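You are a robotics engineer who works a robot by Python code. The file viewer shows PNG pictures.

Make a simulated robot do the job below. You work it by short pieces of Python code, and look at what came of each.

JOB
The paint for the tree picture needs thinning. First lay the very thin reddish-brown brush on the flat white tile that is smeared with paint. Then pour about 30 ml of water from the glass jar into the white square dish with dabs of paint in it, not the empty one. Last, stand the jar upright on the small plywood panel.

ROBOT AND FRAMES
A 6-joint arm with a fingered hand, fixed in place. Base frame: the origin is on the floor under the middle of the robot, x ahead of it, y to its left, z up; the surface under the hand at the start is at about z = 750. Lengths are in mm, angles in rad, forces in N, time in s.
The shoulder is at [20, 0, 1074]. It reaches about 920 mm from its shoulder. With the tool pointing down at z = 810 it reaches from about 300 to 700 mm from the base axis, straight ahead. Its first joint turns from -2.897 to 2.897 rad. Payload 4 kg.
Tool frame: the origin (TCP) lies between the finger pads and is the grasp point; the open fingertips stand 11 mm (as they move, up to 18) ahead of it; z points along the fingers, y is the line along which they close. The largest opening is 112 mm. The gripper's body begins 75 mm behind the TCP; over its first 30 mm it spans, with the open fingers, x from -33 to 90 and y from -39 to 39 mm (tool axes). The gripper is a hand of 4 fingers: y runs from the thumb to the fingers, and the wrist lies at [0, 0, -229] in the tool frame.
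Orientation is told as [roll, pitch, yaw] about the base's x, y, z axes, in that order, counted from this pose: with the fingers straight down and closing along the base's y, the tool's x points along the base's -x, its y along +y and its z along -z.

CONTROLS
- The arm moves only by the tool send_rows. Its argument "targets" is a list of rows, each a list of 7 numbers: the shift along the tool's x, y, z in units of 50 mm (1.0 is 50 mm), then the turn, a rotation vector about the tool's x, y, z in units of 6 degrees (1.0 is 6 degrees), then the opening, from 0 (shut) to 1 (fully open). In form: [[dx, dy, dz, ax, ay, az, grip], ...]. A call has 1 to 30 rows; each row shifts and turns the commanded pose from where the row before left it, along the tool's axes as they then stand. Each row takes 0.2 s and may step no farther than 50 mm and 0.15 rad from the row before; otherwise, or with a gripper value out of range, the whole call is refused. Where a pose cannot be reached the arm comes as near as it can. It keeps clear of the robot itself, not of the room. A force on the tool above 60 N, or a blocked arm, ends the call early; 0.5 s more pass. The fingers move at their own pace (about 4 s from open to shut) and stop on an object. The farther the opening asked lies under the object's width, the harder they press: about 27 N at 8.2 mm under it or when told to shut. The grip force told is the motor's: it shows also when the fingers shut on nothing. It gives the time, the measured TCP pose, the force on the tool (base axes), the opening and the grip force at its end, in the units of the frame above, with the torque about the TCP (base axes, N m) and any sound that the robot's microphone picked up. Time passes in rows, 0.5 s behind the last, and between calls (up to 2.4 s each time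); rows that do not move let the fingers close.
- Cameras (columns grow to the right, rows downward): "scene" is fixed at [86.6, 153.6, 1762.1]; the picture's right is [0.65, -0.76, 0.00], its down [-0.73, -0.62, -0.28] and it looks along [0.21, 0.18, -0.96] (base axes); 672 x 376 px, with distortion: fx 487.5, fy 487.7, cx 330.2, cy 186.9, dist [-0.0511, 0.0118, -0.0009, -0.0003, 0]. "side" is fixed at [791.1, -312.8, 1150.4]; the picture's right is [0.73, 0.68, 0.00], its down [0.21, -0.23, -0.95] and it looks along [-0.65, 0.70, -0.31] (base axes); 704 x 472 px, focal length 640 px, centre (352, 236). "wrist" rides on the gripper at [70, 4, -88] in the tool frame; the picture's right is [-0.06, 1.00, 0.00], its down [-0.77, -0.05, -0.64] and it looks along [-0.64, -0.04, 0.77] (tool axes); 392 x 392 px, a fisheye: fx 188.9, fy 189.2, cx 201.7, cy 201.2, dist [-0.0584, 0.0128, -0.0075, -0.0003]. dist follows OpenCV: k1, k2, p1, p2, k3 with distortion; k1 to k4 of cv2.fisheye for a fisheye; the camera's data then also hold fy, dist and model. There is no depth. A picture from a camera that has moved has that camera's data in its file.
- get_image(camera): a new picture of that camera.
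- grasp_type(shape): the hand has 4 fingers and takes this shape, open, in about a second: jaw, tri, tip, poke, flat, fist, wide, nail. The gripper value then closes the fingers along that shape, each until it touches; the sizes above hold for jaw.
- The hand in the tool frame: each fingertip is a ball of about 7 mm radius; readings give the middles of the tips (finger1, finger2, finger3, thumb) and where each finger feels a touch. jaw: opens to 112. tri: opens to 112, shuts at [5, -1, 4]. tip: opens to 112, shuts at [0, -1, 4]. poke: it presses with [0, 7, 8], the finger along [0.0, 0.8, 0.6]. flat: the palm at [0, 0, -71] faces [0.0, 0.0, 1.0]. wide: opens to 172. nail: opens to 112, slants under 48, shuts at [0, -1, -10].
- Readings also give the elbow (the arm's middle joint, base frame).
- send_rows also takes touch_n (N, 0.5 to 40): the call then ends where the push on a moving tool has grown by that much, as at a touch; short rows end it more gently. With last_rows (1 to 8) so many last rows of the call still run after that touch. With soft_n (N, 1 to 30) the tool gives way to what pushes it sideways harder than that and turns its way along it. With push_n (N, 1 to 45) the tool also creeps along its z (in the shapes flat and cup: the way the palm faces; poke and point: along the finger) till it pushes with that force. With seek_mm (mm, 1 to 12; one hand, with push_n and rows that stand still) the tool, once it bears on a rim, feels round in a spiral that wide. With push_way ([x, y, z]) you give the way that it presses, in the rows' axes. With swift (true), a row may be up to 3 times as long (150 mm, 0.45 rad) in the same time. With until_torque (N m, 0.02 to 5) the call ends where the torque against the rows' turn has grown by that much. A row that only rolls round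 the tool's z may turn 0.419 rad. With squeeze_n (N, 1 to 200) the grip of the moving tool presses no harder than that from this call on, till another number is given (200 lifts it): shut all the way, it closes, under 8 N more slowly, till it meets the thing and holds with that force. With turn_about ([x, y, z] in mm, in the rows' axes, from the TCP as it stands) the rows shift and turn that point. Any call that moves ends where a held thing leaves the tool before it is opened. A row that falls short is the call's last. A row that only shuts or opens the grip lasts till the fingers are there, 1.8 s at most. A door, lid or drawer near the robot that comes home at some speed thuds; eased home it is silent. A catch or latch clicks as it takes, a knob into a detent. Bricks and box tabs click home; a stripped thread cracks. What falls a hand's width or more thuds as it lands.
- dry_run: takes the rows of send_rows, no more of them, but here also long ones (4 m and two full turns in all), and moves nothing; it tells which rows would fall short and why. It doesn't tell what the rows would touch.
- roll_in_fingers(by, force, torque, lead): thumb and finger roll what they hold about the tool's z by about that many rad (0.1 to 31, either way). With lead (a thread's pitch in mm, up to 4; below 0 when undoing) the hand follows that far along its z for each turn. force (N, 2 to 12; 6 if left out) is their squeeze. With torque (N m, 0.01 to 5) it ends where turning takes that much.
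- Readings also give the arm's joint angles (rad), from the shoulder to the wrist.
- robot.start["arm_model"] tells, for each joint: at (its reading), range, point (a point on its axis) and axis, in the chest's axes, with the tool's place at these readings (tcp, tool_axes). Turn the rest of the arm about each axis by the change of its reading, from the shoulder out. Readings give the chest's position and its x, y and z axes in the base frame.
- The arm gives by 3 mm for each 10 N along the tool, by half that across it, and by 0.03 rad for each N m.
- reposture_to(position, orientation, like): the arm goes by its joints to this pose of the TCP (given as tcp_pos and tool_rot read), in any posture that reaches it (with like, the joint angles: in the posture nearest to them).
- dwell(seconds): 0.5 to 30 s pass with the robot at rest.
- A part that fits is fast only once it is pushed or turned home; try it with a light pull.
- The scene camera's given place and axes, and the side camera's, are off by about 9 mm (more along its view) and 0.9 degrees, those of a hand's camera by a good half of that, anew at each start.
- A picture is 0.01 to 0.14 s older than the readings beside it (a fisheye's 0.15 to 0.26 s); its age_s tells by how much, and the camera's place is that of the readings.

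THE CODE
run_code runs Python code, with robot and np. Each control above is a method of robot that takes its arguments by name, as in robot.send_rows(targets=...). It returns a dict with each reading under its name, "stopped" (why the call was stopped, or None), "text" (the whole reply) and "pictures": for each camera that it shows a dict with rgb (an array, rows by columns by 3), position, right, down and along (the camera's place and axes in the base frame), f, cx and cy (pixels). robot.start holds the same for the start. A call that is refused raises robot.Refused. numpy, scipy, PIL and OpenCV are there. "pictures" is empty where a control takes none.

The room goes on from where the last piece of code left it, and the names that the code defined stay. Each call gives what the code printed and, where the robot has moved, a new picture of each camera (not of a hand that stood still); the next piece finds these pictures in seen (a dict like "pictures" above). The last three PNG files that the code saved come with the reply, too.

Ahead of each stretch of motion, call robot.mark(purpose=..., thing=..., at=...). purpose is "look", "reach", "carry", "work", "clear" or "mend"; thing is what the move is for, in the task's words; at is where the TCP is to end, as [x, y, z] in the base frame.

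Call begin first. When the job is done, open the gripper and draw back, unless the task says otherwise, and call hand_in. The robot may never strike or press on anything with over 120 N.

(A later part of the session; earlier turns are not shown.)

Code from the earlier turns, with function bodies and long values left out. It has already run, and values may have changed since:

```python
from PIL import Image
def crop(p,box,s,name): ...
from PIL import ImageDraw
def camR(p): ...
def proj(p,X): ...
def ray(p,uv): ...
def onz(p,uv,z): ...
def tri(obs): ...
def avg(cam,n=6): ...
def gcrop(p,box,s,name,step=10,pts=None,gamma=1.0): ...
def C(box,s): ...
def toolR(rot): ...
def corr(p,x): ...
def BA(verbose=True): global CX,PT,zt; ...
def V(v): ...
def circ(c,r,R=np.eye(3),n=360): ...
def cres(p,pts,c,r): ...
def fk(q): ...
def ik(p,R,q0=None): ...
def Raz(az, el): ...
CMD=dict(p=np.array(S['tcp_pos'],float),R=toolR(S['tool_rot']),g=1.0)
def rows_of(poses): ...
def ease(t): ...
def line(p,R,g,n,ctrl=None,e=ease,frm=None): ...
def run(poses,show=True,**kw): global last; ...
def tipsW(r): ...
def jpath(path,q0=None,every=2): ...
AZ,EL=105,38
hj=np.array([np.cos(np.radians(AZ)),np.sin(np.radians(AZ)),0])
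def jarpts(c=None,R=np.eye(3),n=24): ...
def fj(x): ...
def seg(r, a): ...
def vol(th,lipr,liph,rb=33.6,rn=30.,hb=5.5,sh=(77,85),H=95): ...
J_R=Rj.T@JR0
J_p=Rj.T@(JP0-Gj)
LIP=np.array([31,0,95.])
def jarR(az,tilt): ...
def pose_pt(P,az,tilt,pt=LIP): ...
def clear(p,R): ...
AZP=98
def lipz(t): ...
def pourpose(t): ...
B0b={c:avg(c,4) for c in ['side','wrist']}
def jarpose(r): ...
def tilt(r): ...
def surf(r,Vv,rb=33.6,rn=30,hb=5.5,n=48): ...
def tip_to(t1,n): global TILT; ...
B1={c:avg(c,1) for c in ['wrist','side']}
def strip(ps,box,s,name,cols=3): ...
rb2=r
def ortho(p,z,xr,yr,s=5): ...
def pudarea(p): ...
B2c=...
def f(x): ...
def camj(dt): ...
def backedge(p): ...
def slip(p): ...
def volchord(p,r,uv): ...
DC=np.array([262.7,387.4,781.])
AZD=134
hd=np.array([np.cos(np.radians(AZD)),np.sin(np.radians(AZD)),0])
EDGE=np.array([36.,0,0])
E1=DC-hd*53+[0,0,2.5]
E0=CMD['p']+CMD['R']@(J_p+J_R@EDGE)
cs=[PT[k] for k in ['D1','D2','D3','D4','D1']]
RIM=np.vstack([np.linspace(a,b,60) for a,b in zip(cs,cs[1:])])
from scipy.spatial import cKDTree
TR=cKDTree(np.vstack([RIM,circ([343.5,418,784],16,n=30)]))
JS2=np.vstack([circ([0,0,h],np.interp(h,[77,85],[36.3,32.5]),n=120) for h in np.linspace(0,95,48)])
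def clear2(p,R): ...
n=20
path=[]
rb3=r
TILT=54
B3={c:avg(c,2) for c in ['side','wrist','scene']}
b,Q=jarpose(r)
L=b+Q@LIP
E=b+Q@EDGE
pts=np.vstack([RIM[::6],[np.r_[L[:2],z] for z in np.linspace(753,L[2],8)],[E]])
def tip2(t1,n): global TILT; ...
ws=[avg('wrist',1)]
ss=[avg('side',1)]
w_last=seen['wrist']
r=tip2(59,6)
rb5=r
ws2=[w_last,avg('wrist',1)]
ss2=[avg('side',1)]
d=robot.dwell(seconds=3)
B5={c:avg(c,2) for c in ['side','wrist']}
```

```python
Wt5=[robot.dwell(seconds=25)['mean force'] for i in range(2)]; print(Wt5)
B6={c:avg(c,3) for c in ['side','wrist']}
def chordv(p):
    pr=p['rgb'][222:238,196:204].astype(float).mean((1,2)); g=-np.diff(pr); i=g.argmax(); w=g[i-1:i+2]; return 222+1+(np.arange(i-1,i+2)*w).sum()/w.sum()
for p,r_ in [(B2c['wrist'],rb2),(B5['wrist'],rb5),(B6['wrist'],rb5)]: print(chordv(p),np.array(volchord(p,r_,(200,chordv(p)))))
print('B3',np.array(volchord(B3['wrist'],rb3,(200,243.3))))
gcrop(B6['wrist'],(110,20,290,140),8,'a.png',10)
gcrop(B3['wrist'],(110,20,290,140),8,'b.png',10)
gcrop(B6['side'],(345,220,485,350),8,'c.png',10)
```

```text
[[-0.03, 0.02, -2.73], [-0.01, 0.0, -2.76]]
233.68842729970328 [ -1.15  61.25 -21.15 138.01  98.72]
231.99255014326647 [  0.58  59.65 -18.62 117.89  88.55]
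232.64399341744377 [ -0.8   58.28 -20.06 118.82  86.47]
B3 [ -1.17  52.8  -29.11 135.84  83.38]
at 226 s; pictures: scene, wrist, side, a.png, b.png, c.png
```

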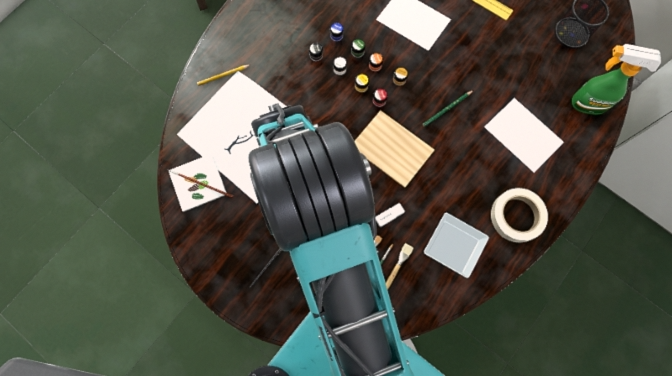

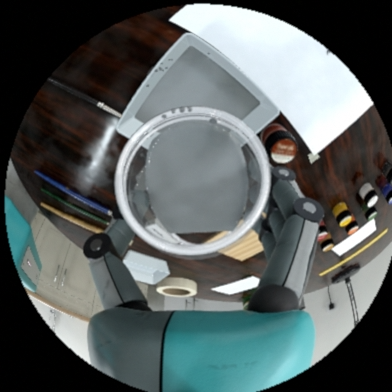

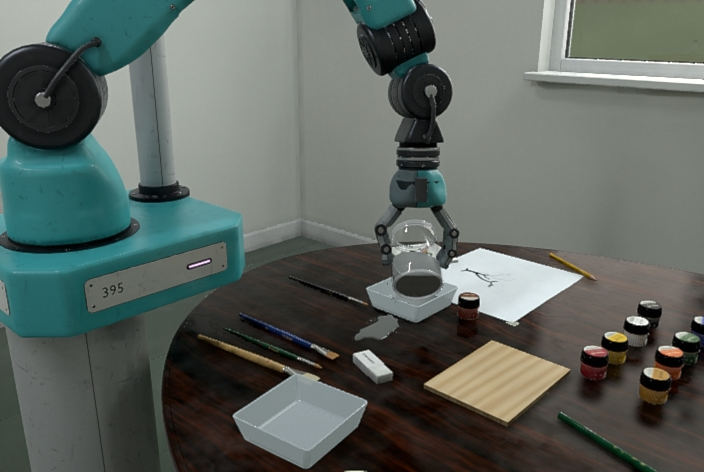

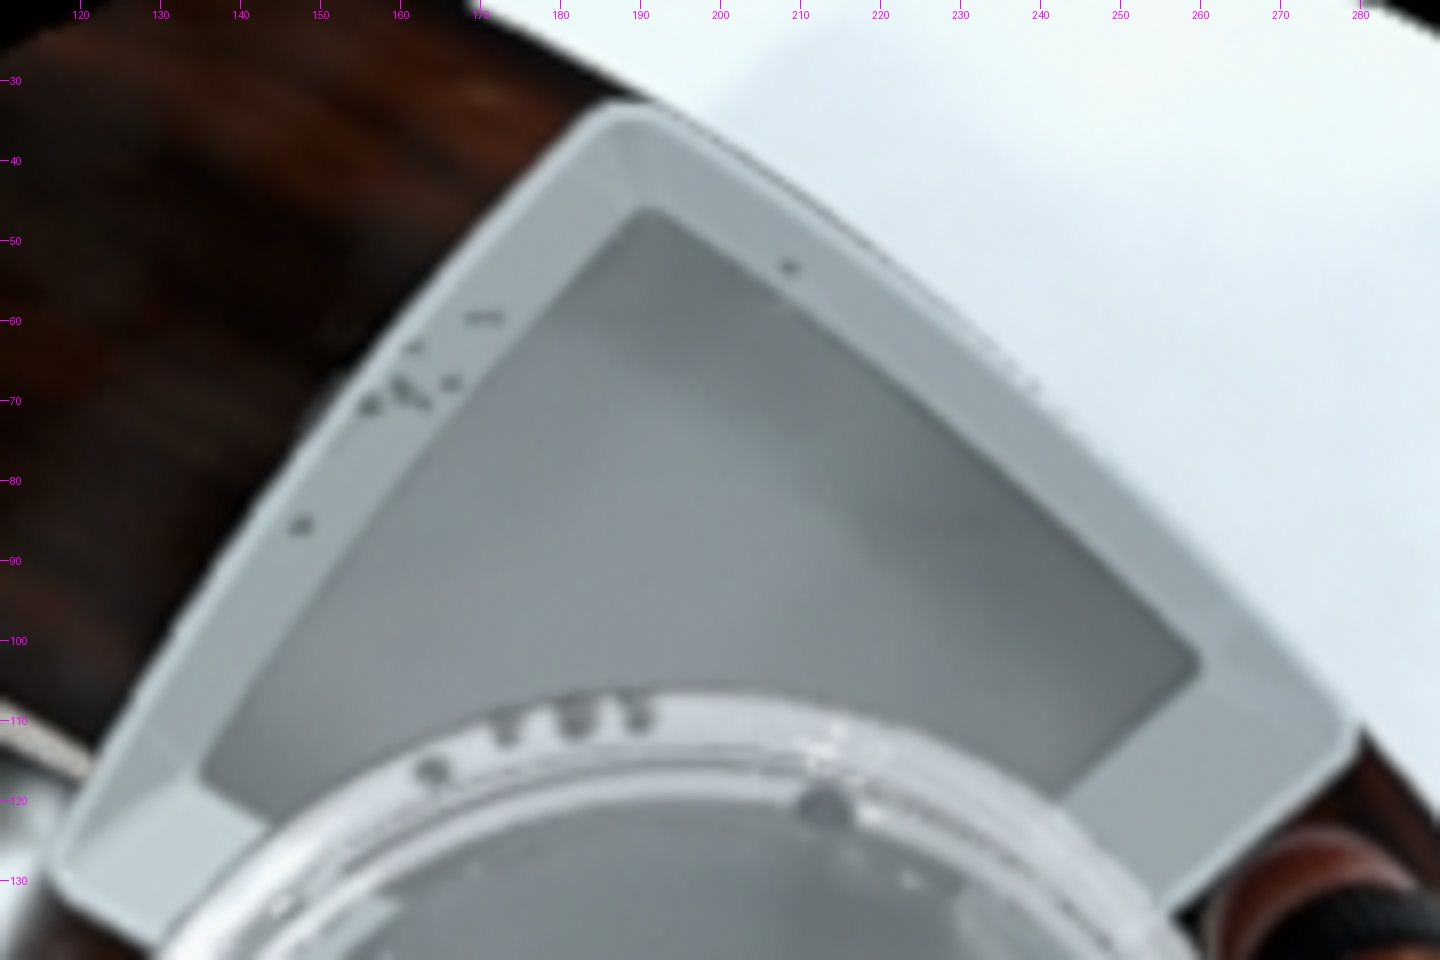

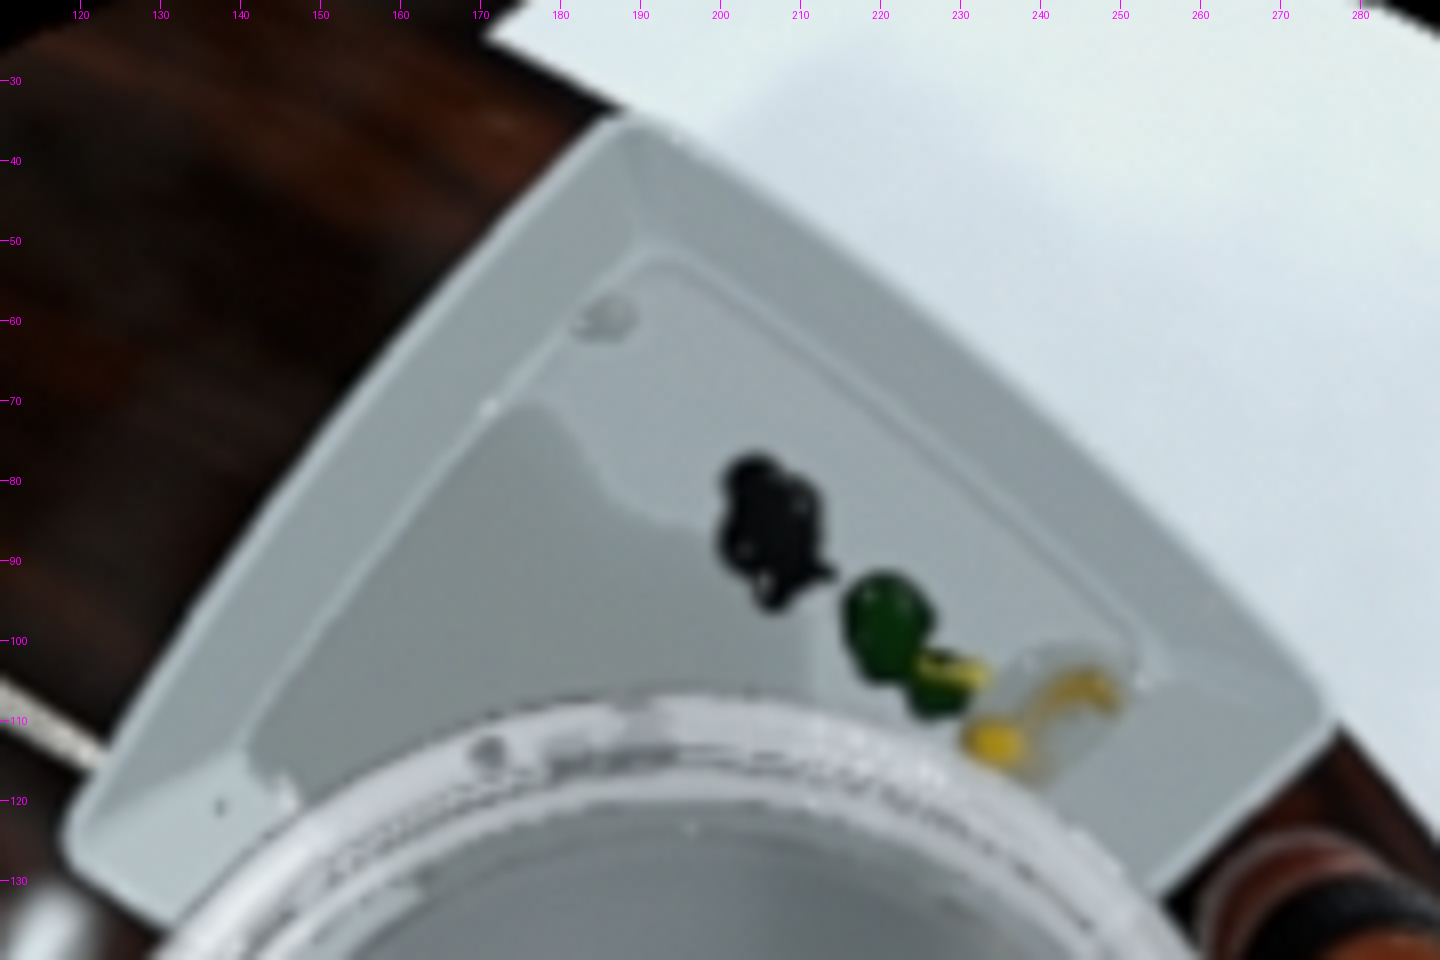

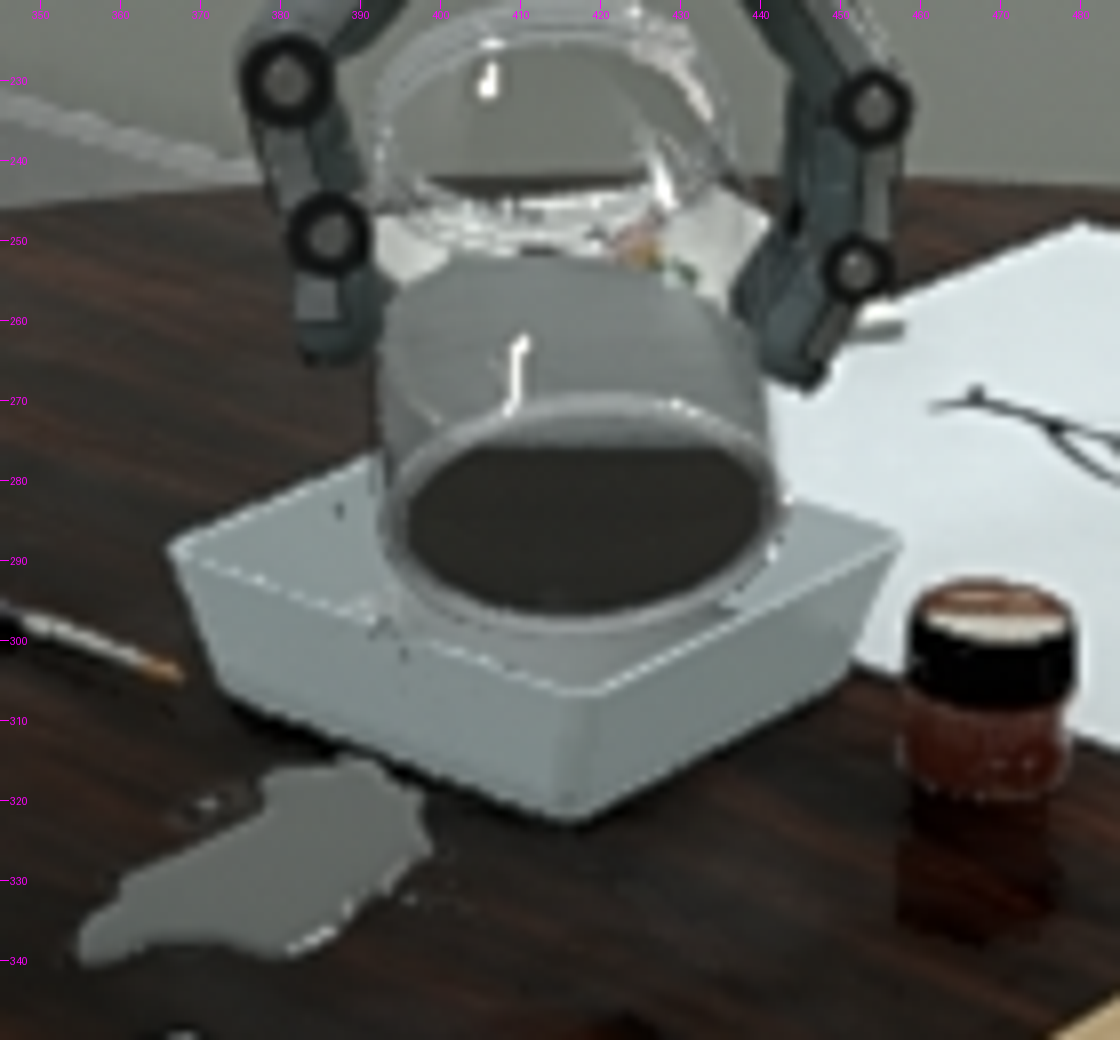

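```python
pr=B1['wrist']['rgb'][232:246,196:204].astype(float).mean((1,2)); print(pr)
from scipy.ndimage import map_coordinates
def profile(p,side,z,ts=np.linspace(-25,25,41),ds=np.arange(30,66,0.1)):
    pc=corr(p,CX['wrist']); a=np.radians(-0.7); ex=np.array([np.cos(a),np.sin(a),0]);ey=np.array([-np.sin(a),np.cos(a),0])
    n,t={'W':(-ex,ey),'E':(ex,ey),'N':(ey,ex),'S':(-ey,ex)}[side]
    X=np.r_[DC[:2],z]+ds[:,None,None]*n+ts[None,:,None]*t; uv=proj(pc,X.reshape(-1,3))-0.5
    return ds,map_coordinates(p['rgb'].astype(float).mean(2),[uv[:,1],uv[:,0]],order=3).reshape(len(ds),-1).mean(1),(pc['position']-DC)@n,pc['position'][2]
im=Image.new('RGB',(1440,1000),'white');d=ImageDraw.Draw(im)
for j,(sd_,ts) in enumerate([('W',np.linspace(-28,-8,31)),('E',np.linspace(24,34,21)),('N',np.linspace(-30,-15,31)),('S',np.linspace(-36,-32,11))]):
    ox,oy=(j%2)*720,(j//2)*500
    for x in range(30,66,2): d.line([(ox+(x-30)*20,oy),(ox+(x-30)*20,oy+480)],fill=(225,225,225)); d.text((ox+(x-30)*20,oy+482),str(x),fill='black')
    for p,c in [(B3['wrist'],'blue'),(B6['wrist'],'red')]+([(B0b['wrist'],'green')] if sd_!='S' else []):
        ds,v,cn,cz=profile(p,sd_,752,ts); d.line([(ox+(a-30)*20,oy+480-b*1.8) for a,b in zip(ds,v)],fill=c); print(sd_,c,round(cn,1),round(cz,1))
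    d.text((ox+5,oy+5),sd_,fill='black')
im.save('a.png')
```

```text
[133.62 132.21 131.75 130.79 129.62 129.21 130.   127.33 119.21 116.54 120.25 141.25 172.   201.71]
W blue 19.2 932.0
W red 28.8 922.6
W green -8.0 923.3
E blue -19.2 932.0
E red -28.8 922.6
E green 8.0 923.3
N blue 30.3 932.0
N red 39.8 922.6
N green -9.9 923.3
S blue -30.3 932.0
S red -39.8 922.6
at 226 s; pictures: a.png
```

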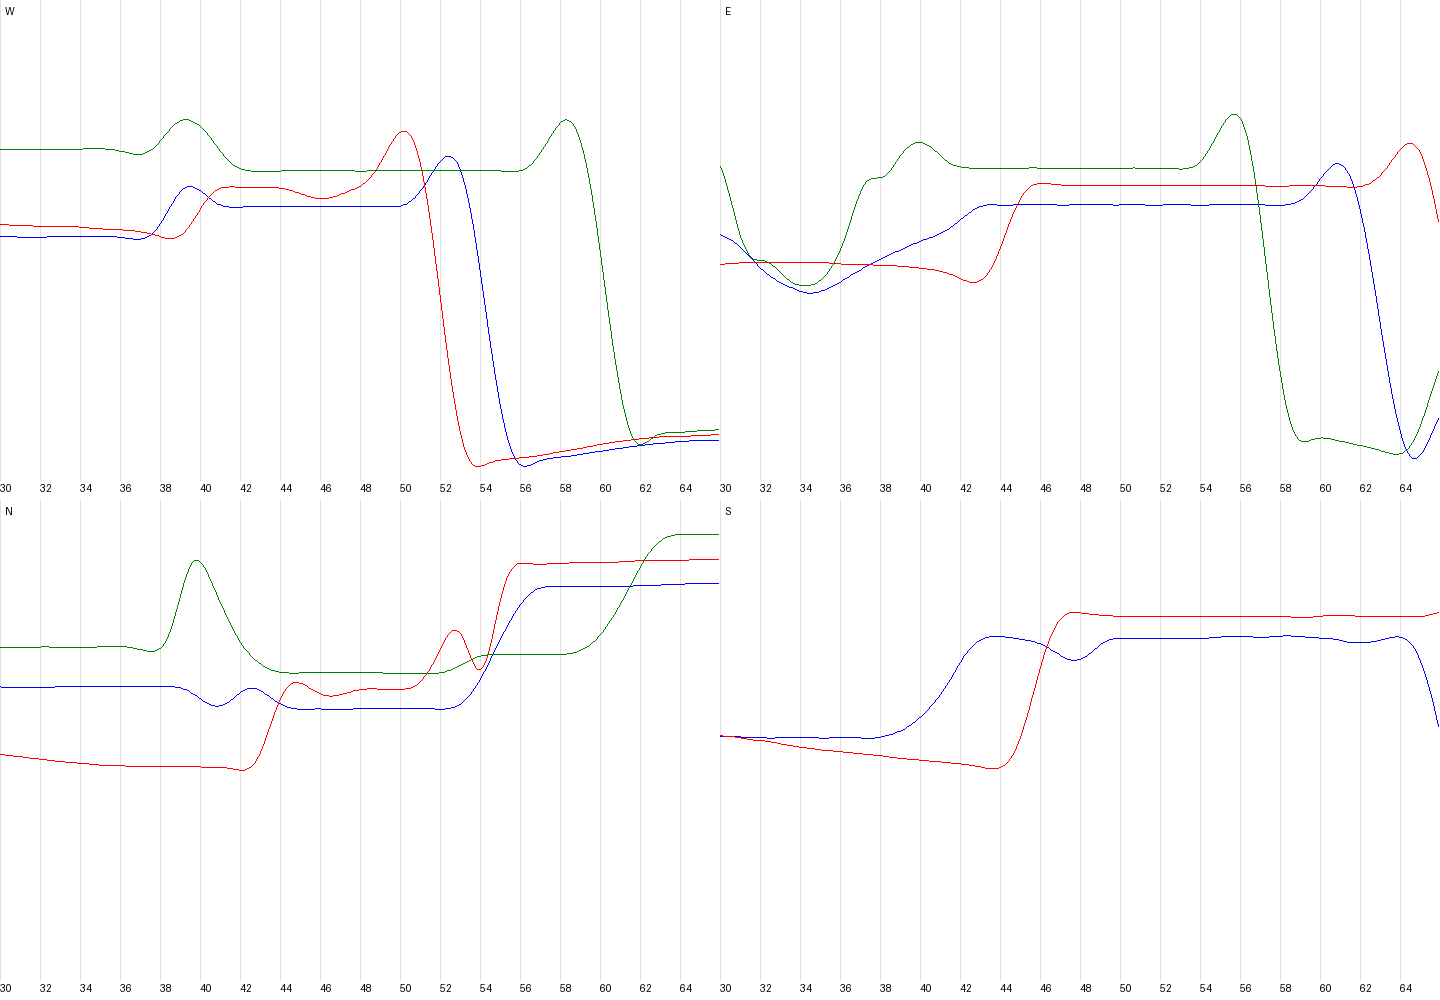

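```python
E2=DC-hd*48.5+[0,0,0.3]
print([clear2(*pose_pt(E2,AZD,t,EDGE)) for t in [56,60,66.5]])
assert min(clear2(*pose_pt(E2,AZD,t,EDGE)) for t in [56,60,66.5])>4
T1=66.5; n=9
path=[(*pose_pt(E1+(E2-E1)*ease(min(1,i/6)),AZD,TILT+(T1-TILT)*ease(i/n),EDGE),0.0) for i in range(1,n+1)]
robot.mark(purpose='work',thing='water from the glass jar into the white square dish with dabs of paint',at=path[-1][0].tolist())
r=run(path,show=False); TILT=T1; E1=E2; rb7=r
def flow(Vv,th,dt):
    for i in range(20): Vv-=0.006*max(Vv-vol(th,30,95)-4,0)**2.5*dt/20
    return Vv
def chordv(p,a=219,b=238):
    pr=p['rgb'][a:b,186:194].astype(float).mean((1,2)); g=-np.diff(pr); i=int(np.clip(g.argmax(),1,len(g)-2)); w=g[i-1:i+2]; return a+1+(np.arange(i-1,i+2)*w).sum()/w.sum()
Vs=volchord(B6['wrist'],rb5,(190,chordv(B6['wrist'])))[3]
Vm=118.5; tprev=r['clock']-0.5; d=r; ws3=[]; cs_=[]
try:
    for i in range(8):
        w=avg('wrist',1); ws3.append(w); th=tilt(d)+slip(w)
        Vm=flow(Vm,th,d['clock']-tprev); tprev=d['clock']; vc=volchord(w,d,(190,chordv(w)))[3]; cs_.append(Vs-vc)
        print(d['clock'],round(th,2),'model',round(118.5-Vm,1),'edge',round(Vs-vc,1))
        if 118.5-flow(Vm,th,0.9)>=4.5 or (i>0 and np.mean(cs_[-2:])>5.5): break
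        d=robot.dwell(seconds=0.5)
finally:
    r=tip2(59,6); rb8=r
d=robot.dwell(seconds=3)
B8={c:avg(c,2) for c in ['side','wrist']}
print(Vs,np.array(volchord(B8['wrist'],rb8,(190,chordv(B8['wrist'])))))
strip(ws3,(90,0,300,265),2.3,'a.png',3); gcrop(B8['side'],(345,220,485,350),8,'b.png',10); gcrop(B8['wrist'],(90,10,300,265),5.5,'c.png',10)
```

```text
[3.9, 4.1, 4.4]
Traceback (most recent call last):
  File "code34", line 4, in <module>
    assert min(clear2(*pose_pt(E2,AZD,t,EDGE)) for t in [56,60,66.5])>4
           ^^^^^^^^^^^^^^^^^^^^^^^^^^^^^^^^^^^^^^^^^^^^^^^^^^^^^^^^^^^^
AssertionError
at 226 s; pictures: none, as the robot has not moved
```

```python
E2=DC-hd*48.5+[0,0,1.2]
print([clear2(*pose_pt(E2,AZD,t,EDGE)) for t in [56,60,66.5]])
assert min(clear2(*pose_pt(E2,AZD,t,EDGE)) for t in [56,60,66.5])>4
def flow(Vv,th,dt):
    g=vol(th,30,95)
    for i in range(20): Vv-=0.006*max(Vv-g-4,0)**2.5*dt/20
    return Vv
def chordv(p,a=219,b=238):
    pr=p['rgb'][a:b,186:194].astype(float).mean((1,2)); g=-np.diff(pr); i=int(np.clip(g.argmax(),1,len(g)-2)); w=g[i-1:i+2]; return a+1+(np.arange(i-1,i+2)*w).sum()/w.sum()
Vs=volchord(B6['wrist'],rb5,(190,chordv(B6['wrist'])))[3]
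T1=66.5; n=9
path=[(*pose_pt(E1+(E2-E1)*ease(min(1,i/6)),AZD,TILT+(T1-TILT)*ease(i/n),EDGE),0.0) for i in range(1,n+1)]
robot.mark(purpose='work',thing='water from the glass jar into the white square dish with dabs of paint',at=path[-1][0].tolist())
r=run(path,show=False); TILT=T1; E1=E2; rb7=r
Vm=118.5; tprev=r['clock']-0.5; d=r; ws3=[]; cs_=[]
try:
    for i in range(8):
        w=avg('wrist',1); ws3.append(w); th=tilt(d)+slip(w)
        Vm=flow(Vm,th,d['clock']-tprev); tprev=d['clock']; vc=volchord(w,d,(190,chordv(w)))[3]; cs_.append(Vs-vc)
        print(d['clock'],round(th,2),'model',round(118.5-Vm,1),'edge',round(Vs-vc,1))
        if 118.5-flow(Vm,th,0.9)>=4.5 or (i>0 and np.mean(cs_[-2:])>5.5): break
        d=robot.dwell(seconds=0.5)
finally:
    r=tip2(59,6); rb8=r
d=robot.dwell(seconds=3)
B8={c:avg(c,2) for c in ['side','wrist']}
print(Vs,np.array(volchord(B8['wrist'],rb8,(190,chordv(B8['wrist'])))))
strip(ws3,(90,0,300,265),2.3,'a.png',3); gcrop(B8['side'],(345,220,485,350),8,'b.png',10); gcrop(B8['wrist'],(90,10,300,265),5.5,'c.png',10)
```

```text
[4.7, 4.9, 5.2]
stopped None err [-0.75 -1.17  1.23] [0.06 0.23 0.45]
227.9 65.56 model 1.0 edge 0.4
228.5 65.57 model 2.0 edge 1.4
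229.1 65.57 model 2.8 edge 0.8
229.8 65.57 model 3.5 edge 1.0
230.4 65.56 model 4.0 edge 1.3
stopped None err [-0.26 -0.38  1.69] [-0.01  0.18  0.41]
tilt 58.90079627101531 232.0 [0.9, 0.4, -2.3]
118.97078068482872 [ -0.81  58.09 -19.26 114.31  84.61]
at 235 s; pictures: scene, wrist, side, a.png, b.png, c.png
```

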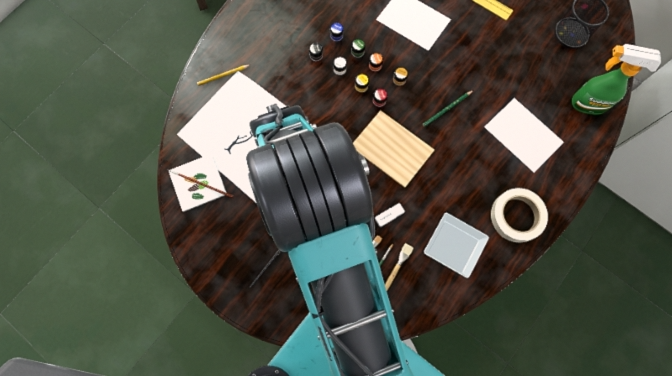

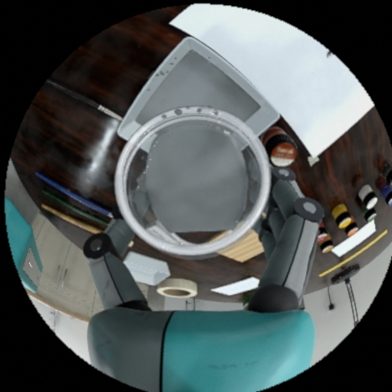

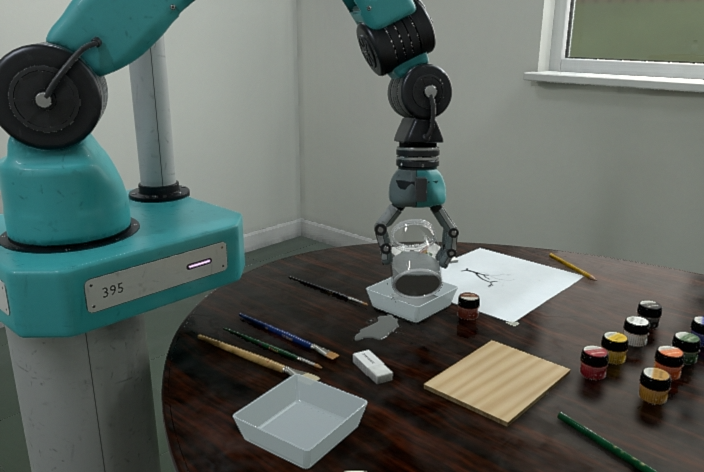

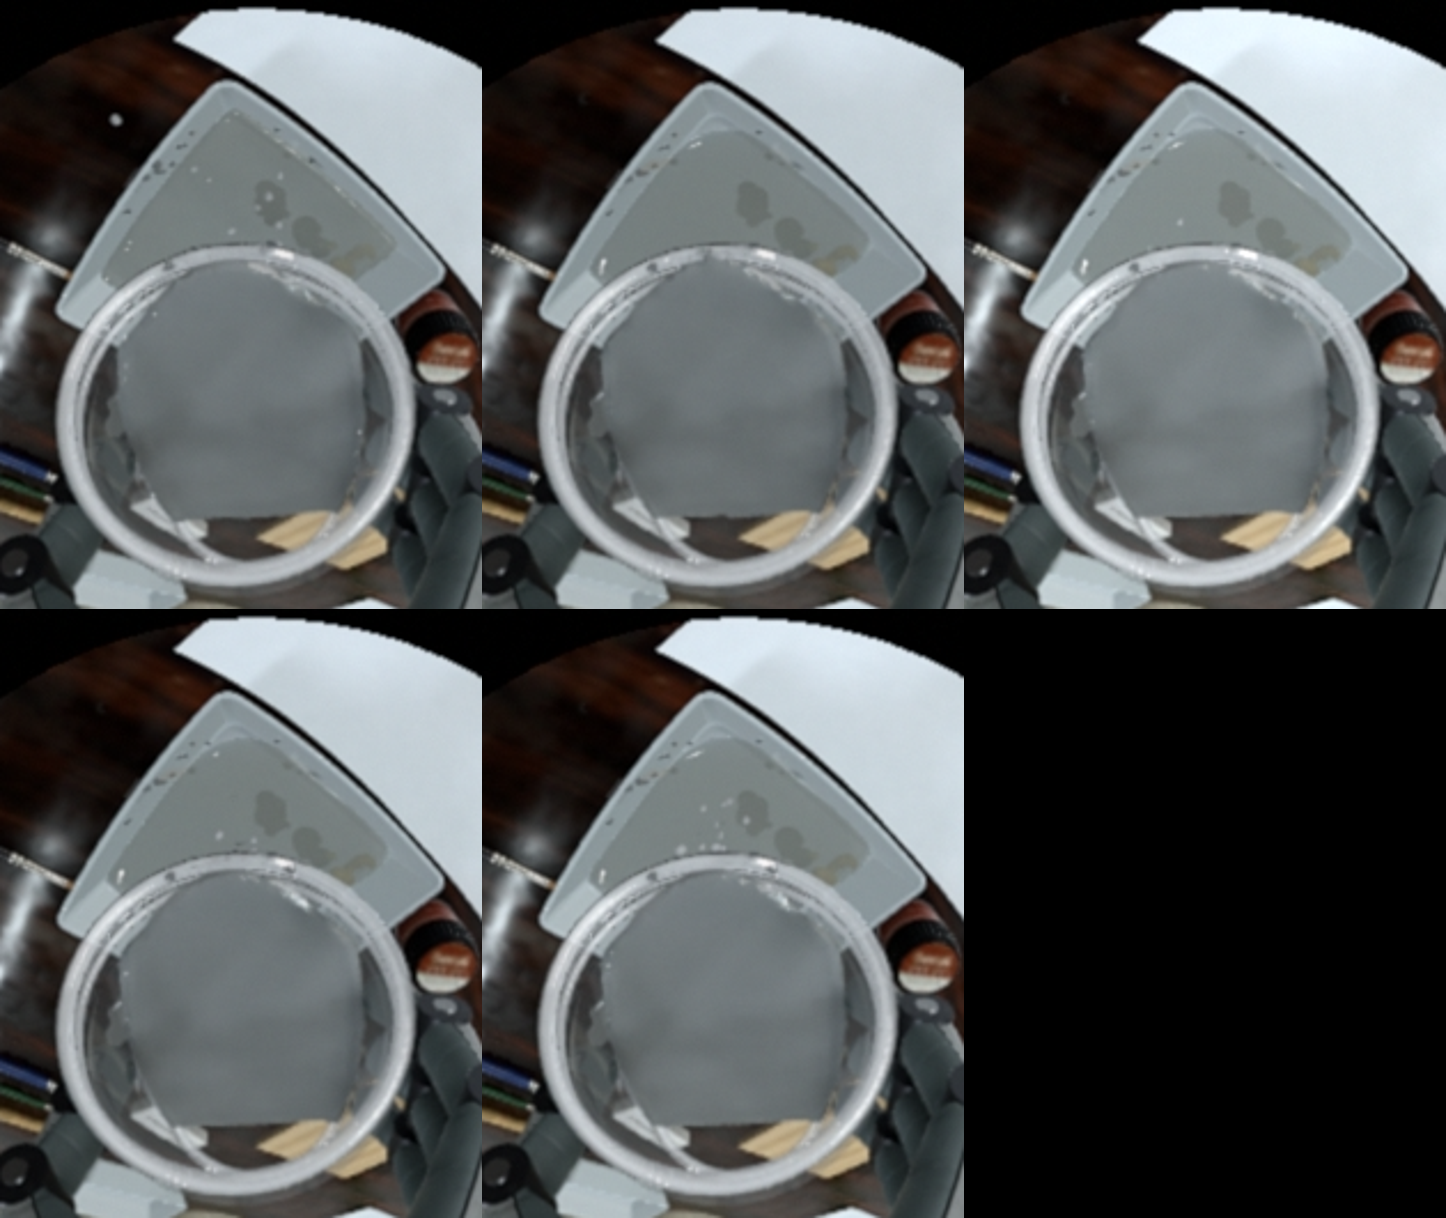

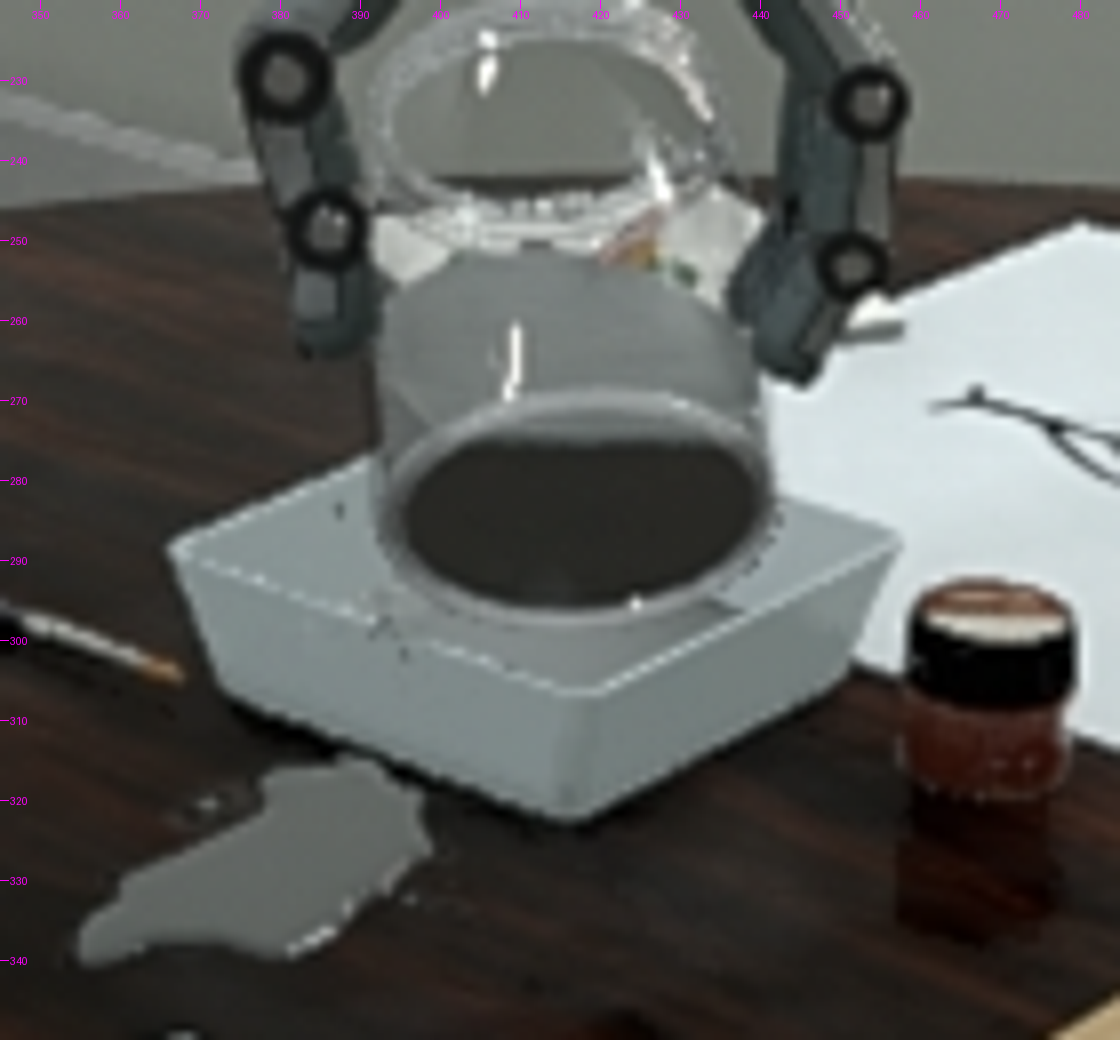

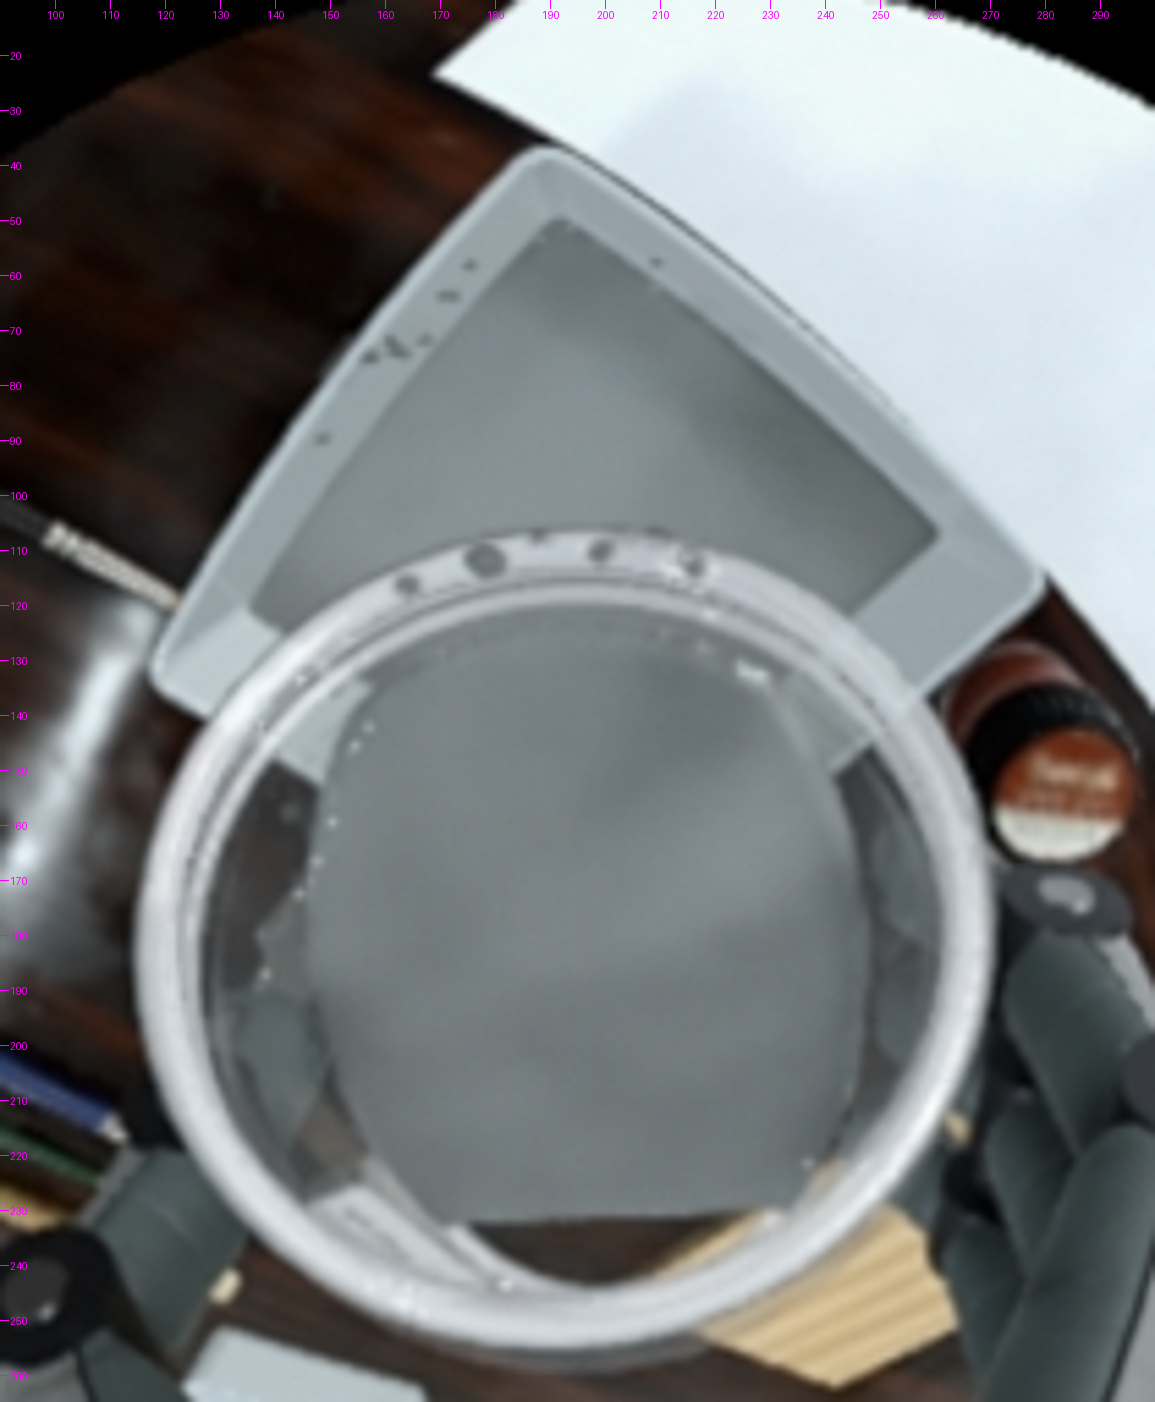

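```python
PC=np.mean([PT[k] for k in ['P1','P2','P3','P4']],0); print(PC)
Eend=np.r_[PC[:2],756]+hj*36
n=27; path=[]
for i in range(1,n+1):
    s=ease(i/n); cp=[E1,E1+[0,0,42],Eend+[-25,5,62],Eend+[0,0,9]]
    while len(cp)>1: cp=[a+(b-a)*s for a,b in zip(cp,cp[1:])]
    t=59+(0.8-59)*ease(min(1,i/21)); az=AZD+(AZ-AZD)*ease(np.clip((i-4)/(n-5),0,1))
    path.append((*pose_pt(cp[0],az,t,EDGE),0.0))
print([clear2(p,R) for p,R,g in path]); jpath(path,every=3)
dr=robot.dry_run(targets=rows_of(path))['text']; print(dr)
assert dr.startswith('every row') and min(clear2(p,R) for p,R,g in path)>4
Pj,Rpl=pose_pt(Eend,AZ,0.8,EDGE)
robot.mark(purpose='carry',thing='glass jar',at=Pj.tolist())
r=run(path); rc0=r
C0={c:avg(c,2) for c in ['side','wrist','scene']}
print('slip',slip(C0['wrist']),jarpose(r))
gcrop(C0['wrist'],(60,20,330,280),5,'a.png',10); gcrop(C0['side'],(400,260,600,440),6,'b.png',10); gcrop(C0['scene'],(255,90,455,240),6,'c.png',10)
```

```text
[469.53 291.41 755.28]
[5.2, 6.3, 7.9, 10.0, 12.4, 14.9, 17.6, 20.5, 23.9, 28.0, 33.3, 40.4, 49.1, 58.7, 68.8, 78.8, 88.4, 97.2, 104.9, 111.4, 116.6, 120.0, 122.5, 124.2, 125.3, 125.9, 126.1]
0 [283.59 366.85 839.24] [-1.03  0.78  1.94  0.13  0.45  0.2 ] 0.0 0
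3 [288.01 363.27 846.5 ] [-0.96  0.75  1.96  0.04  0.44  0.17] 0.0 0
6 [303.02 355.05 858.02] [-0.81  0.73  1.96 -0.15  0.44  0.12] 0.0 0
9 [333.13 341.83 866.33] [-0.6   0.76  1.93 -0.39  0.45  0.09] 0.0 0
12 [374.66 325.09 865.56] [-0.39  0.86  1.84 -0.64  0.48  0.09] 0.0 0
15 [416.51 308.78 854.83] [-0.23  0.99  1.72 -0.85  0.48  0.14] 0.0 0
18 [447.55 297.07 838.54] [-0.14  1.1   1.62 -0.96  0.44  0.19] 0.0 0
21 [463.81 291.93 823.51] [-0.11  1.15  1.6  -0.97  0.39  0.21] 0.0 0
24 [469.73 290.17 813.5 ] [-0.11  1.17  1.59 -0.96  0.35  0.21] 0.0 0
26 [470.7  289.93 811.38] [-0.11  1.17  1.59 -0.96  0.35  0.21] 0.0 0
every row is in reach
fingertips at the last pose, as now bent (base frame): [[503.0, 314.0, 824.0], [508.0, 303.0, 810.0], [508.0, 291.0, 795.0], [431.0, 282.0, 810.0]]
clock: 240.8
tcp_pos: [470.0, 289.5, 813.0]
tool_rot: [-0.004, 0.894, -1.313]
contact_force: [0.3, 0.2, -3.3]
wrist_torque: [0.0, -0.02, -0.01]
finger_gap: 63.8
grip_force: 23.8
shape: jaw
fingertips: [[19.9, 37.9, 3.7], [-0.1, 39.9, 3.4], [-19.3, 37.0, 4.7], [0.0, -39.4, 2.8]]
touch: [[19.6, 34.3, 4.3], [1.0, 36.2, 3.9], [-19.3, 32.8, 5.6], [0.7, -36.3, 4.3]]
joint angles: [-0.11, 1.169, 0.0, 1.593, -0.958, 0.349, 0.215]
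elbow: [389.8, 40.1, 1189.3]
joints allow a turn about the tool's z of: [2.793, -3.142]
chest position: [-0.1, 0.1, 1074.4]
chest axes: [[1.0, 0.0, 0.0], [0.0, 1.0, 0.0], [0.0, 0.0, 1.0]]
stopped None err [-0.7  -0.43  1.62] [0.05 0.02 0.14]
slip -1.984550946058656 (array([470.17, 292.34, 766.45]), array([[-0.26, -0.97,  0.  ],
       [ 0.97, -0.26,  0.02],
       [-0.01,  0.01,  1.  ]]))
at 241 s; pictures: scene, wrist, side, a.png, b.png, c.png
```

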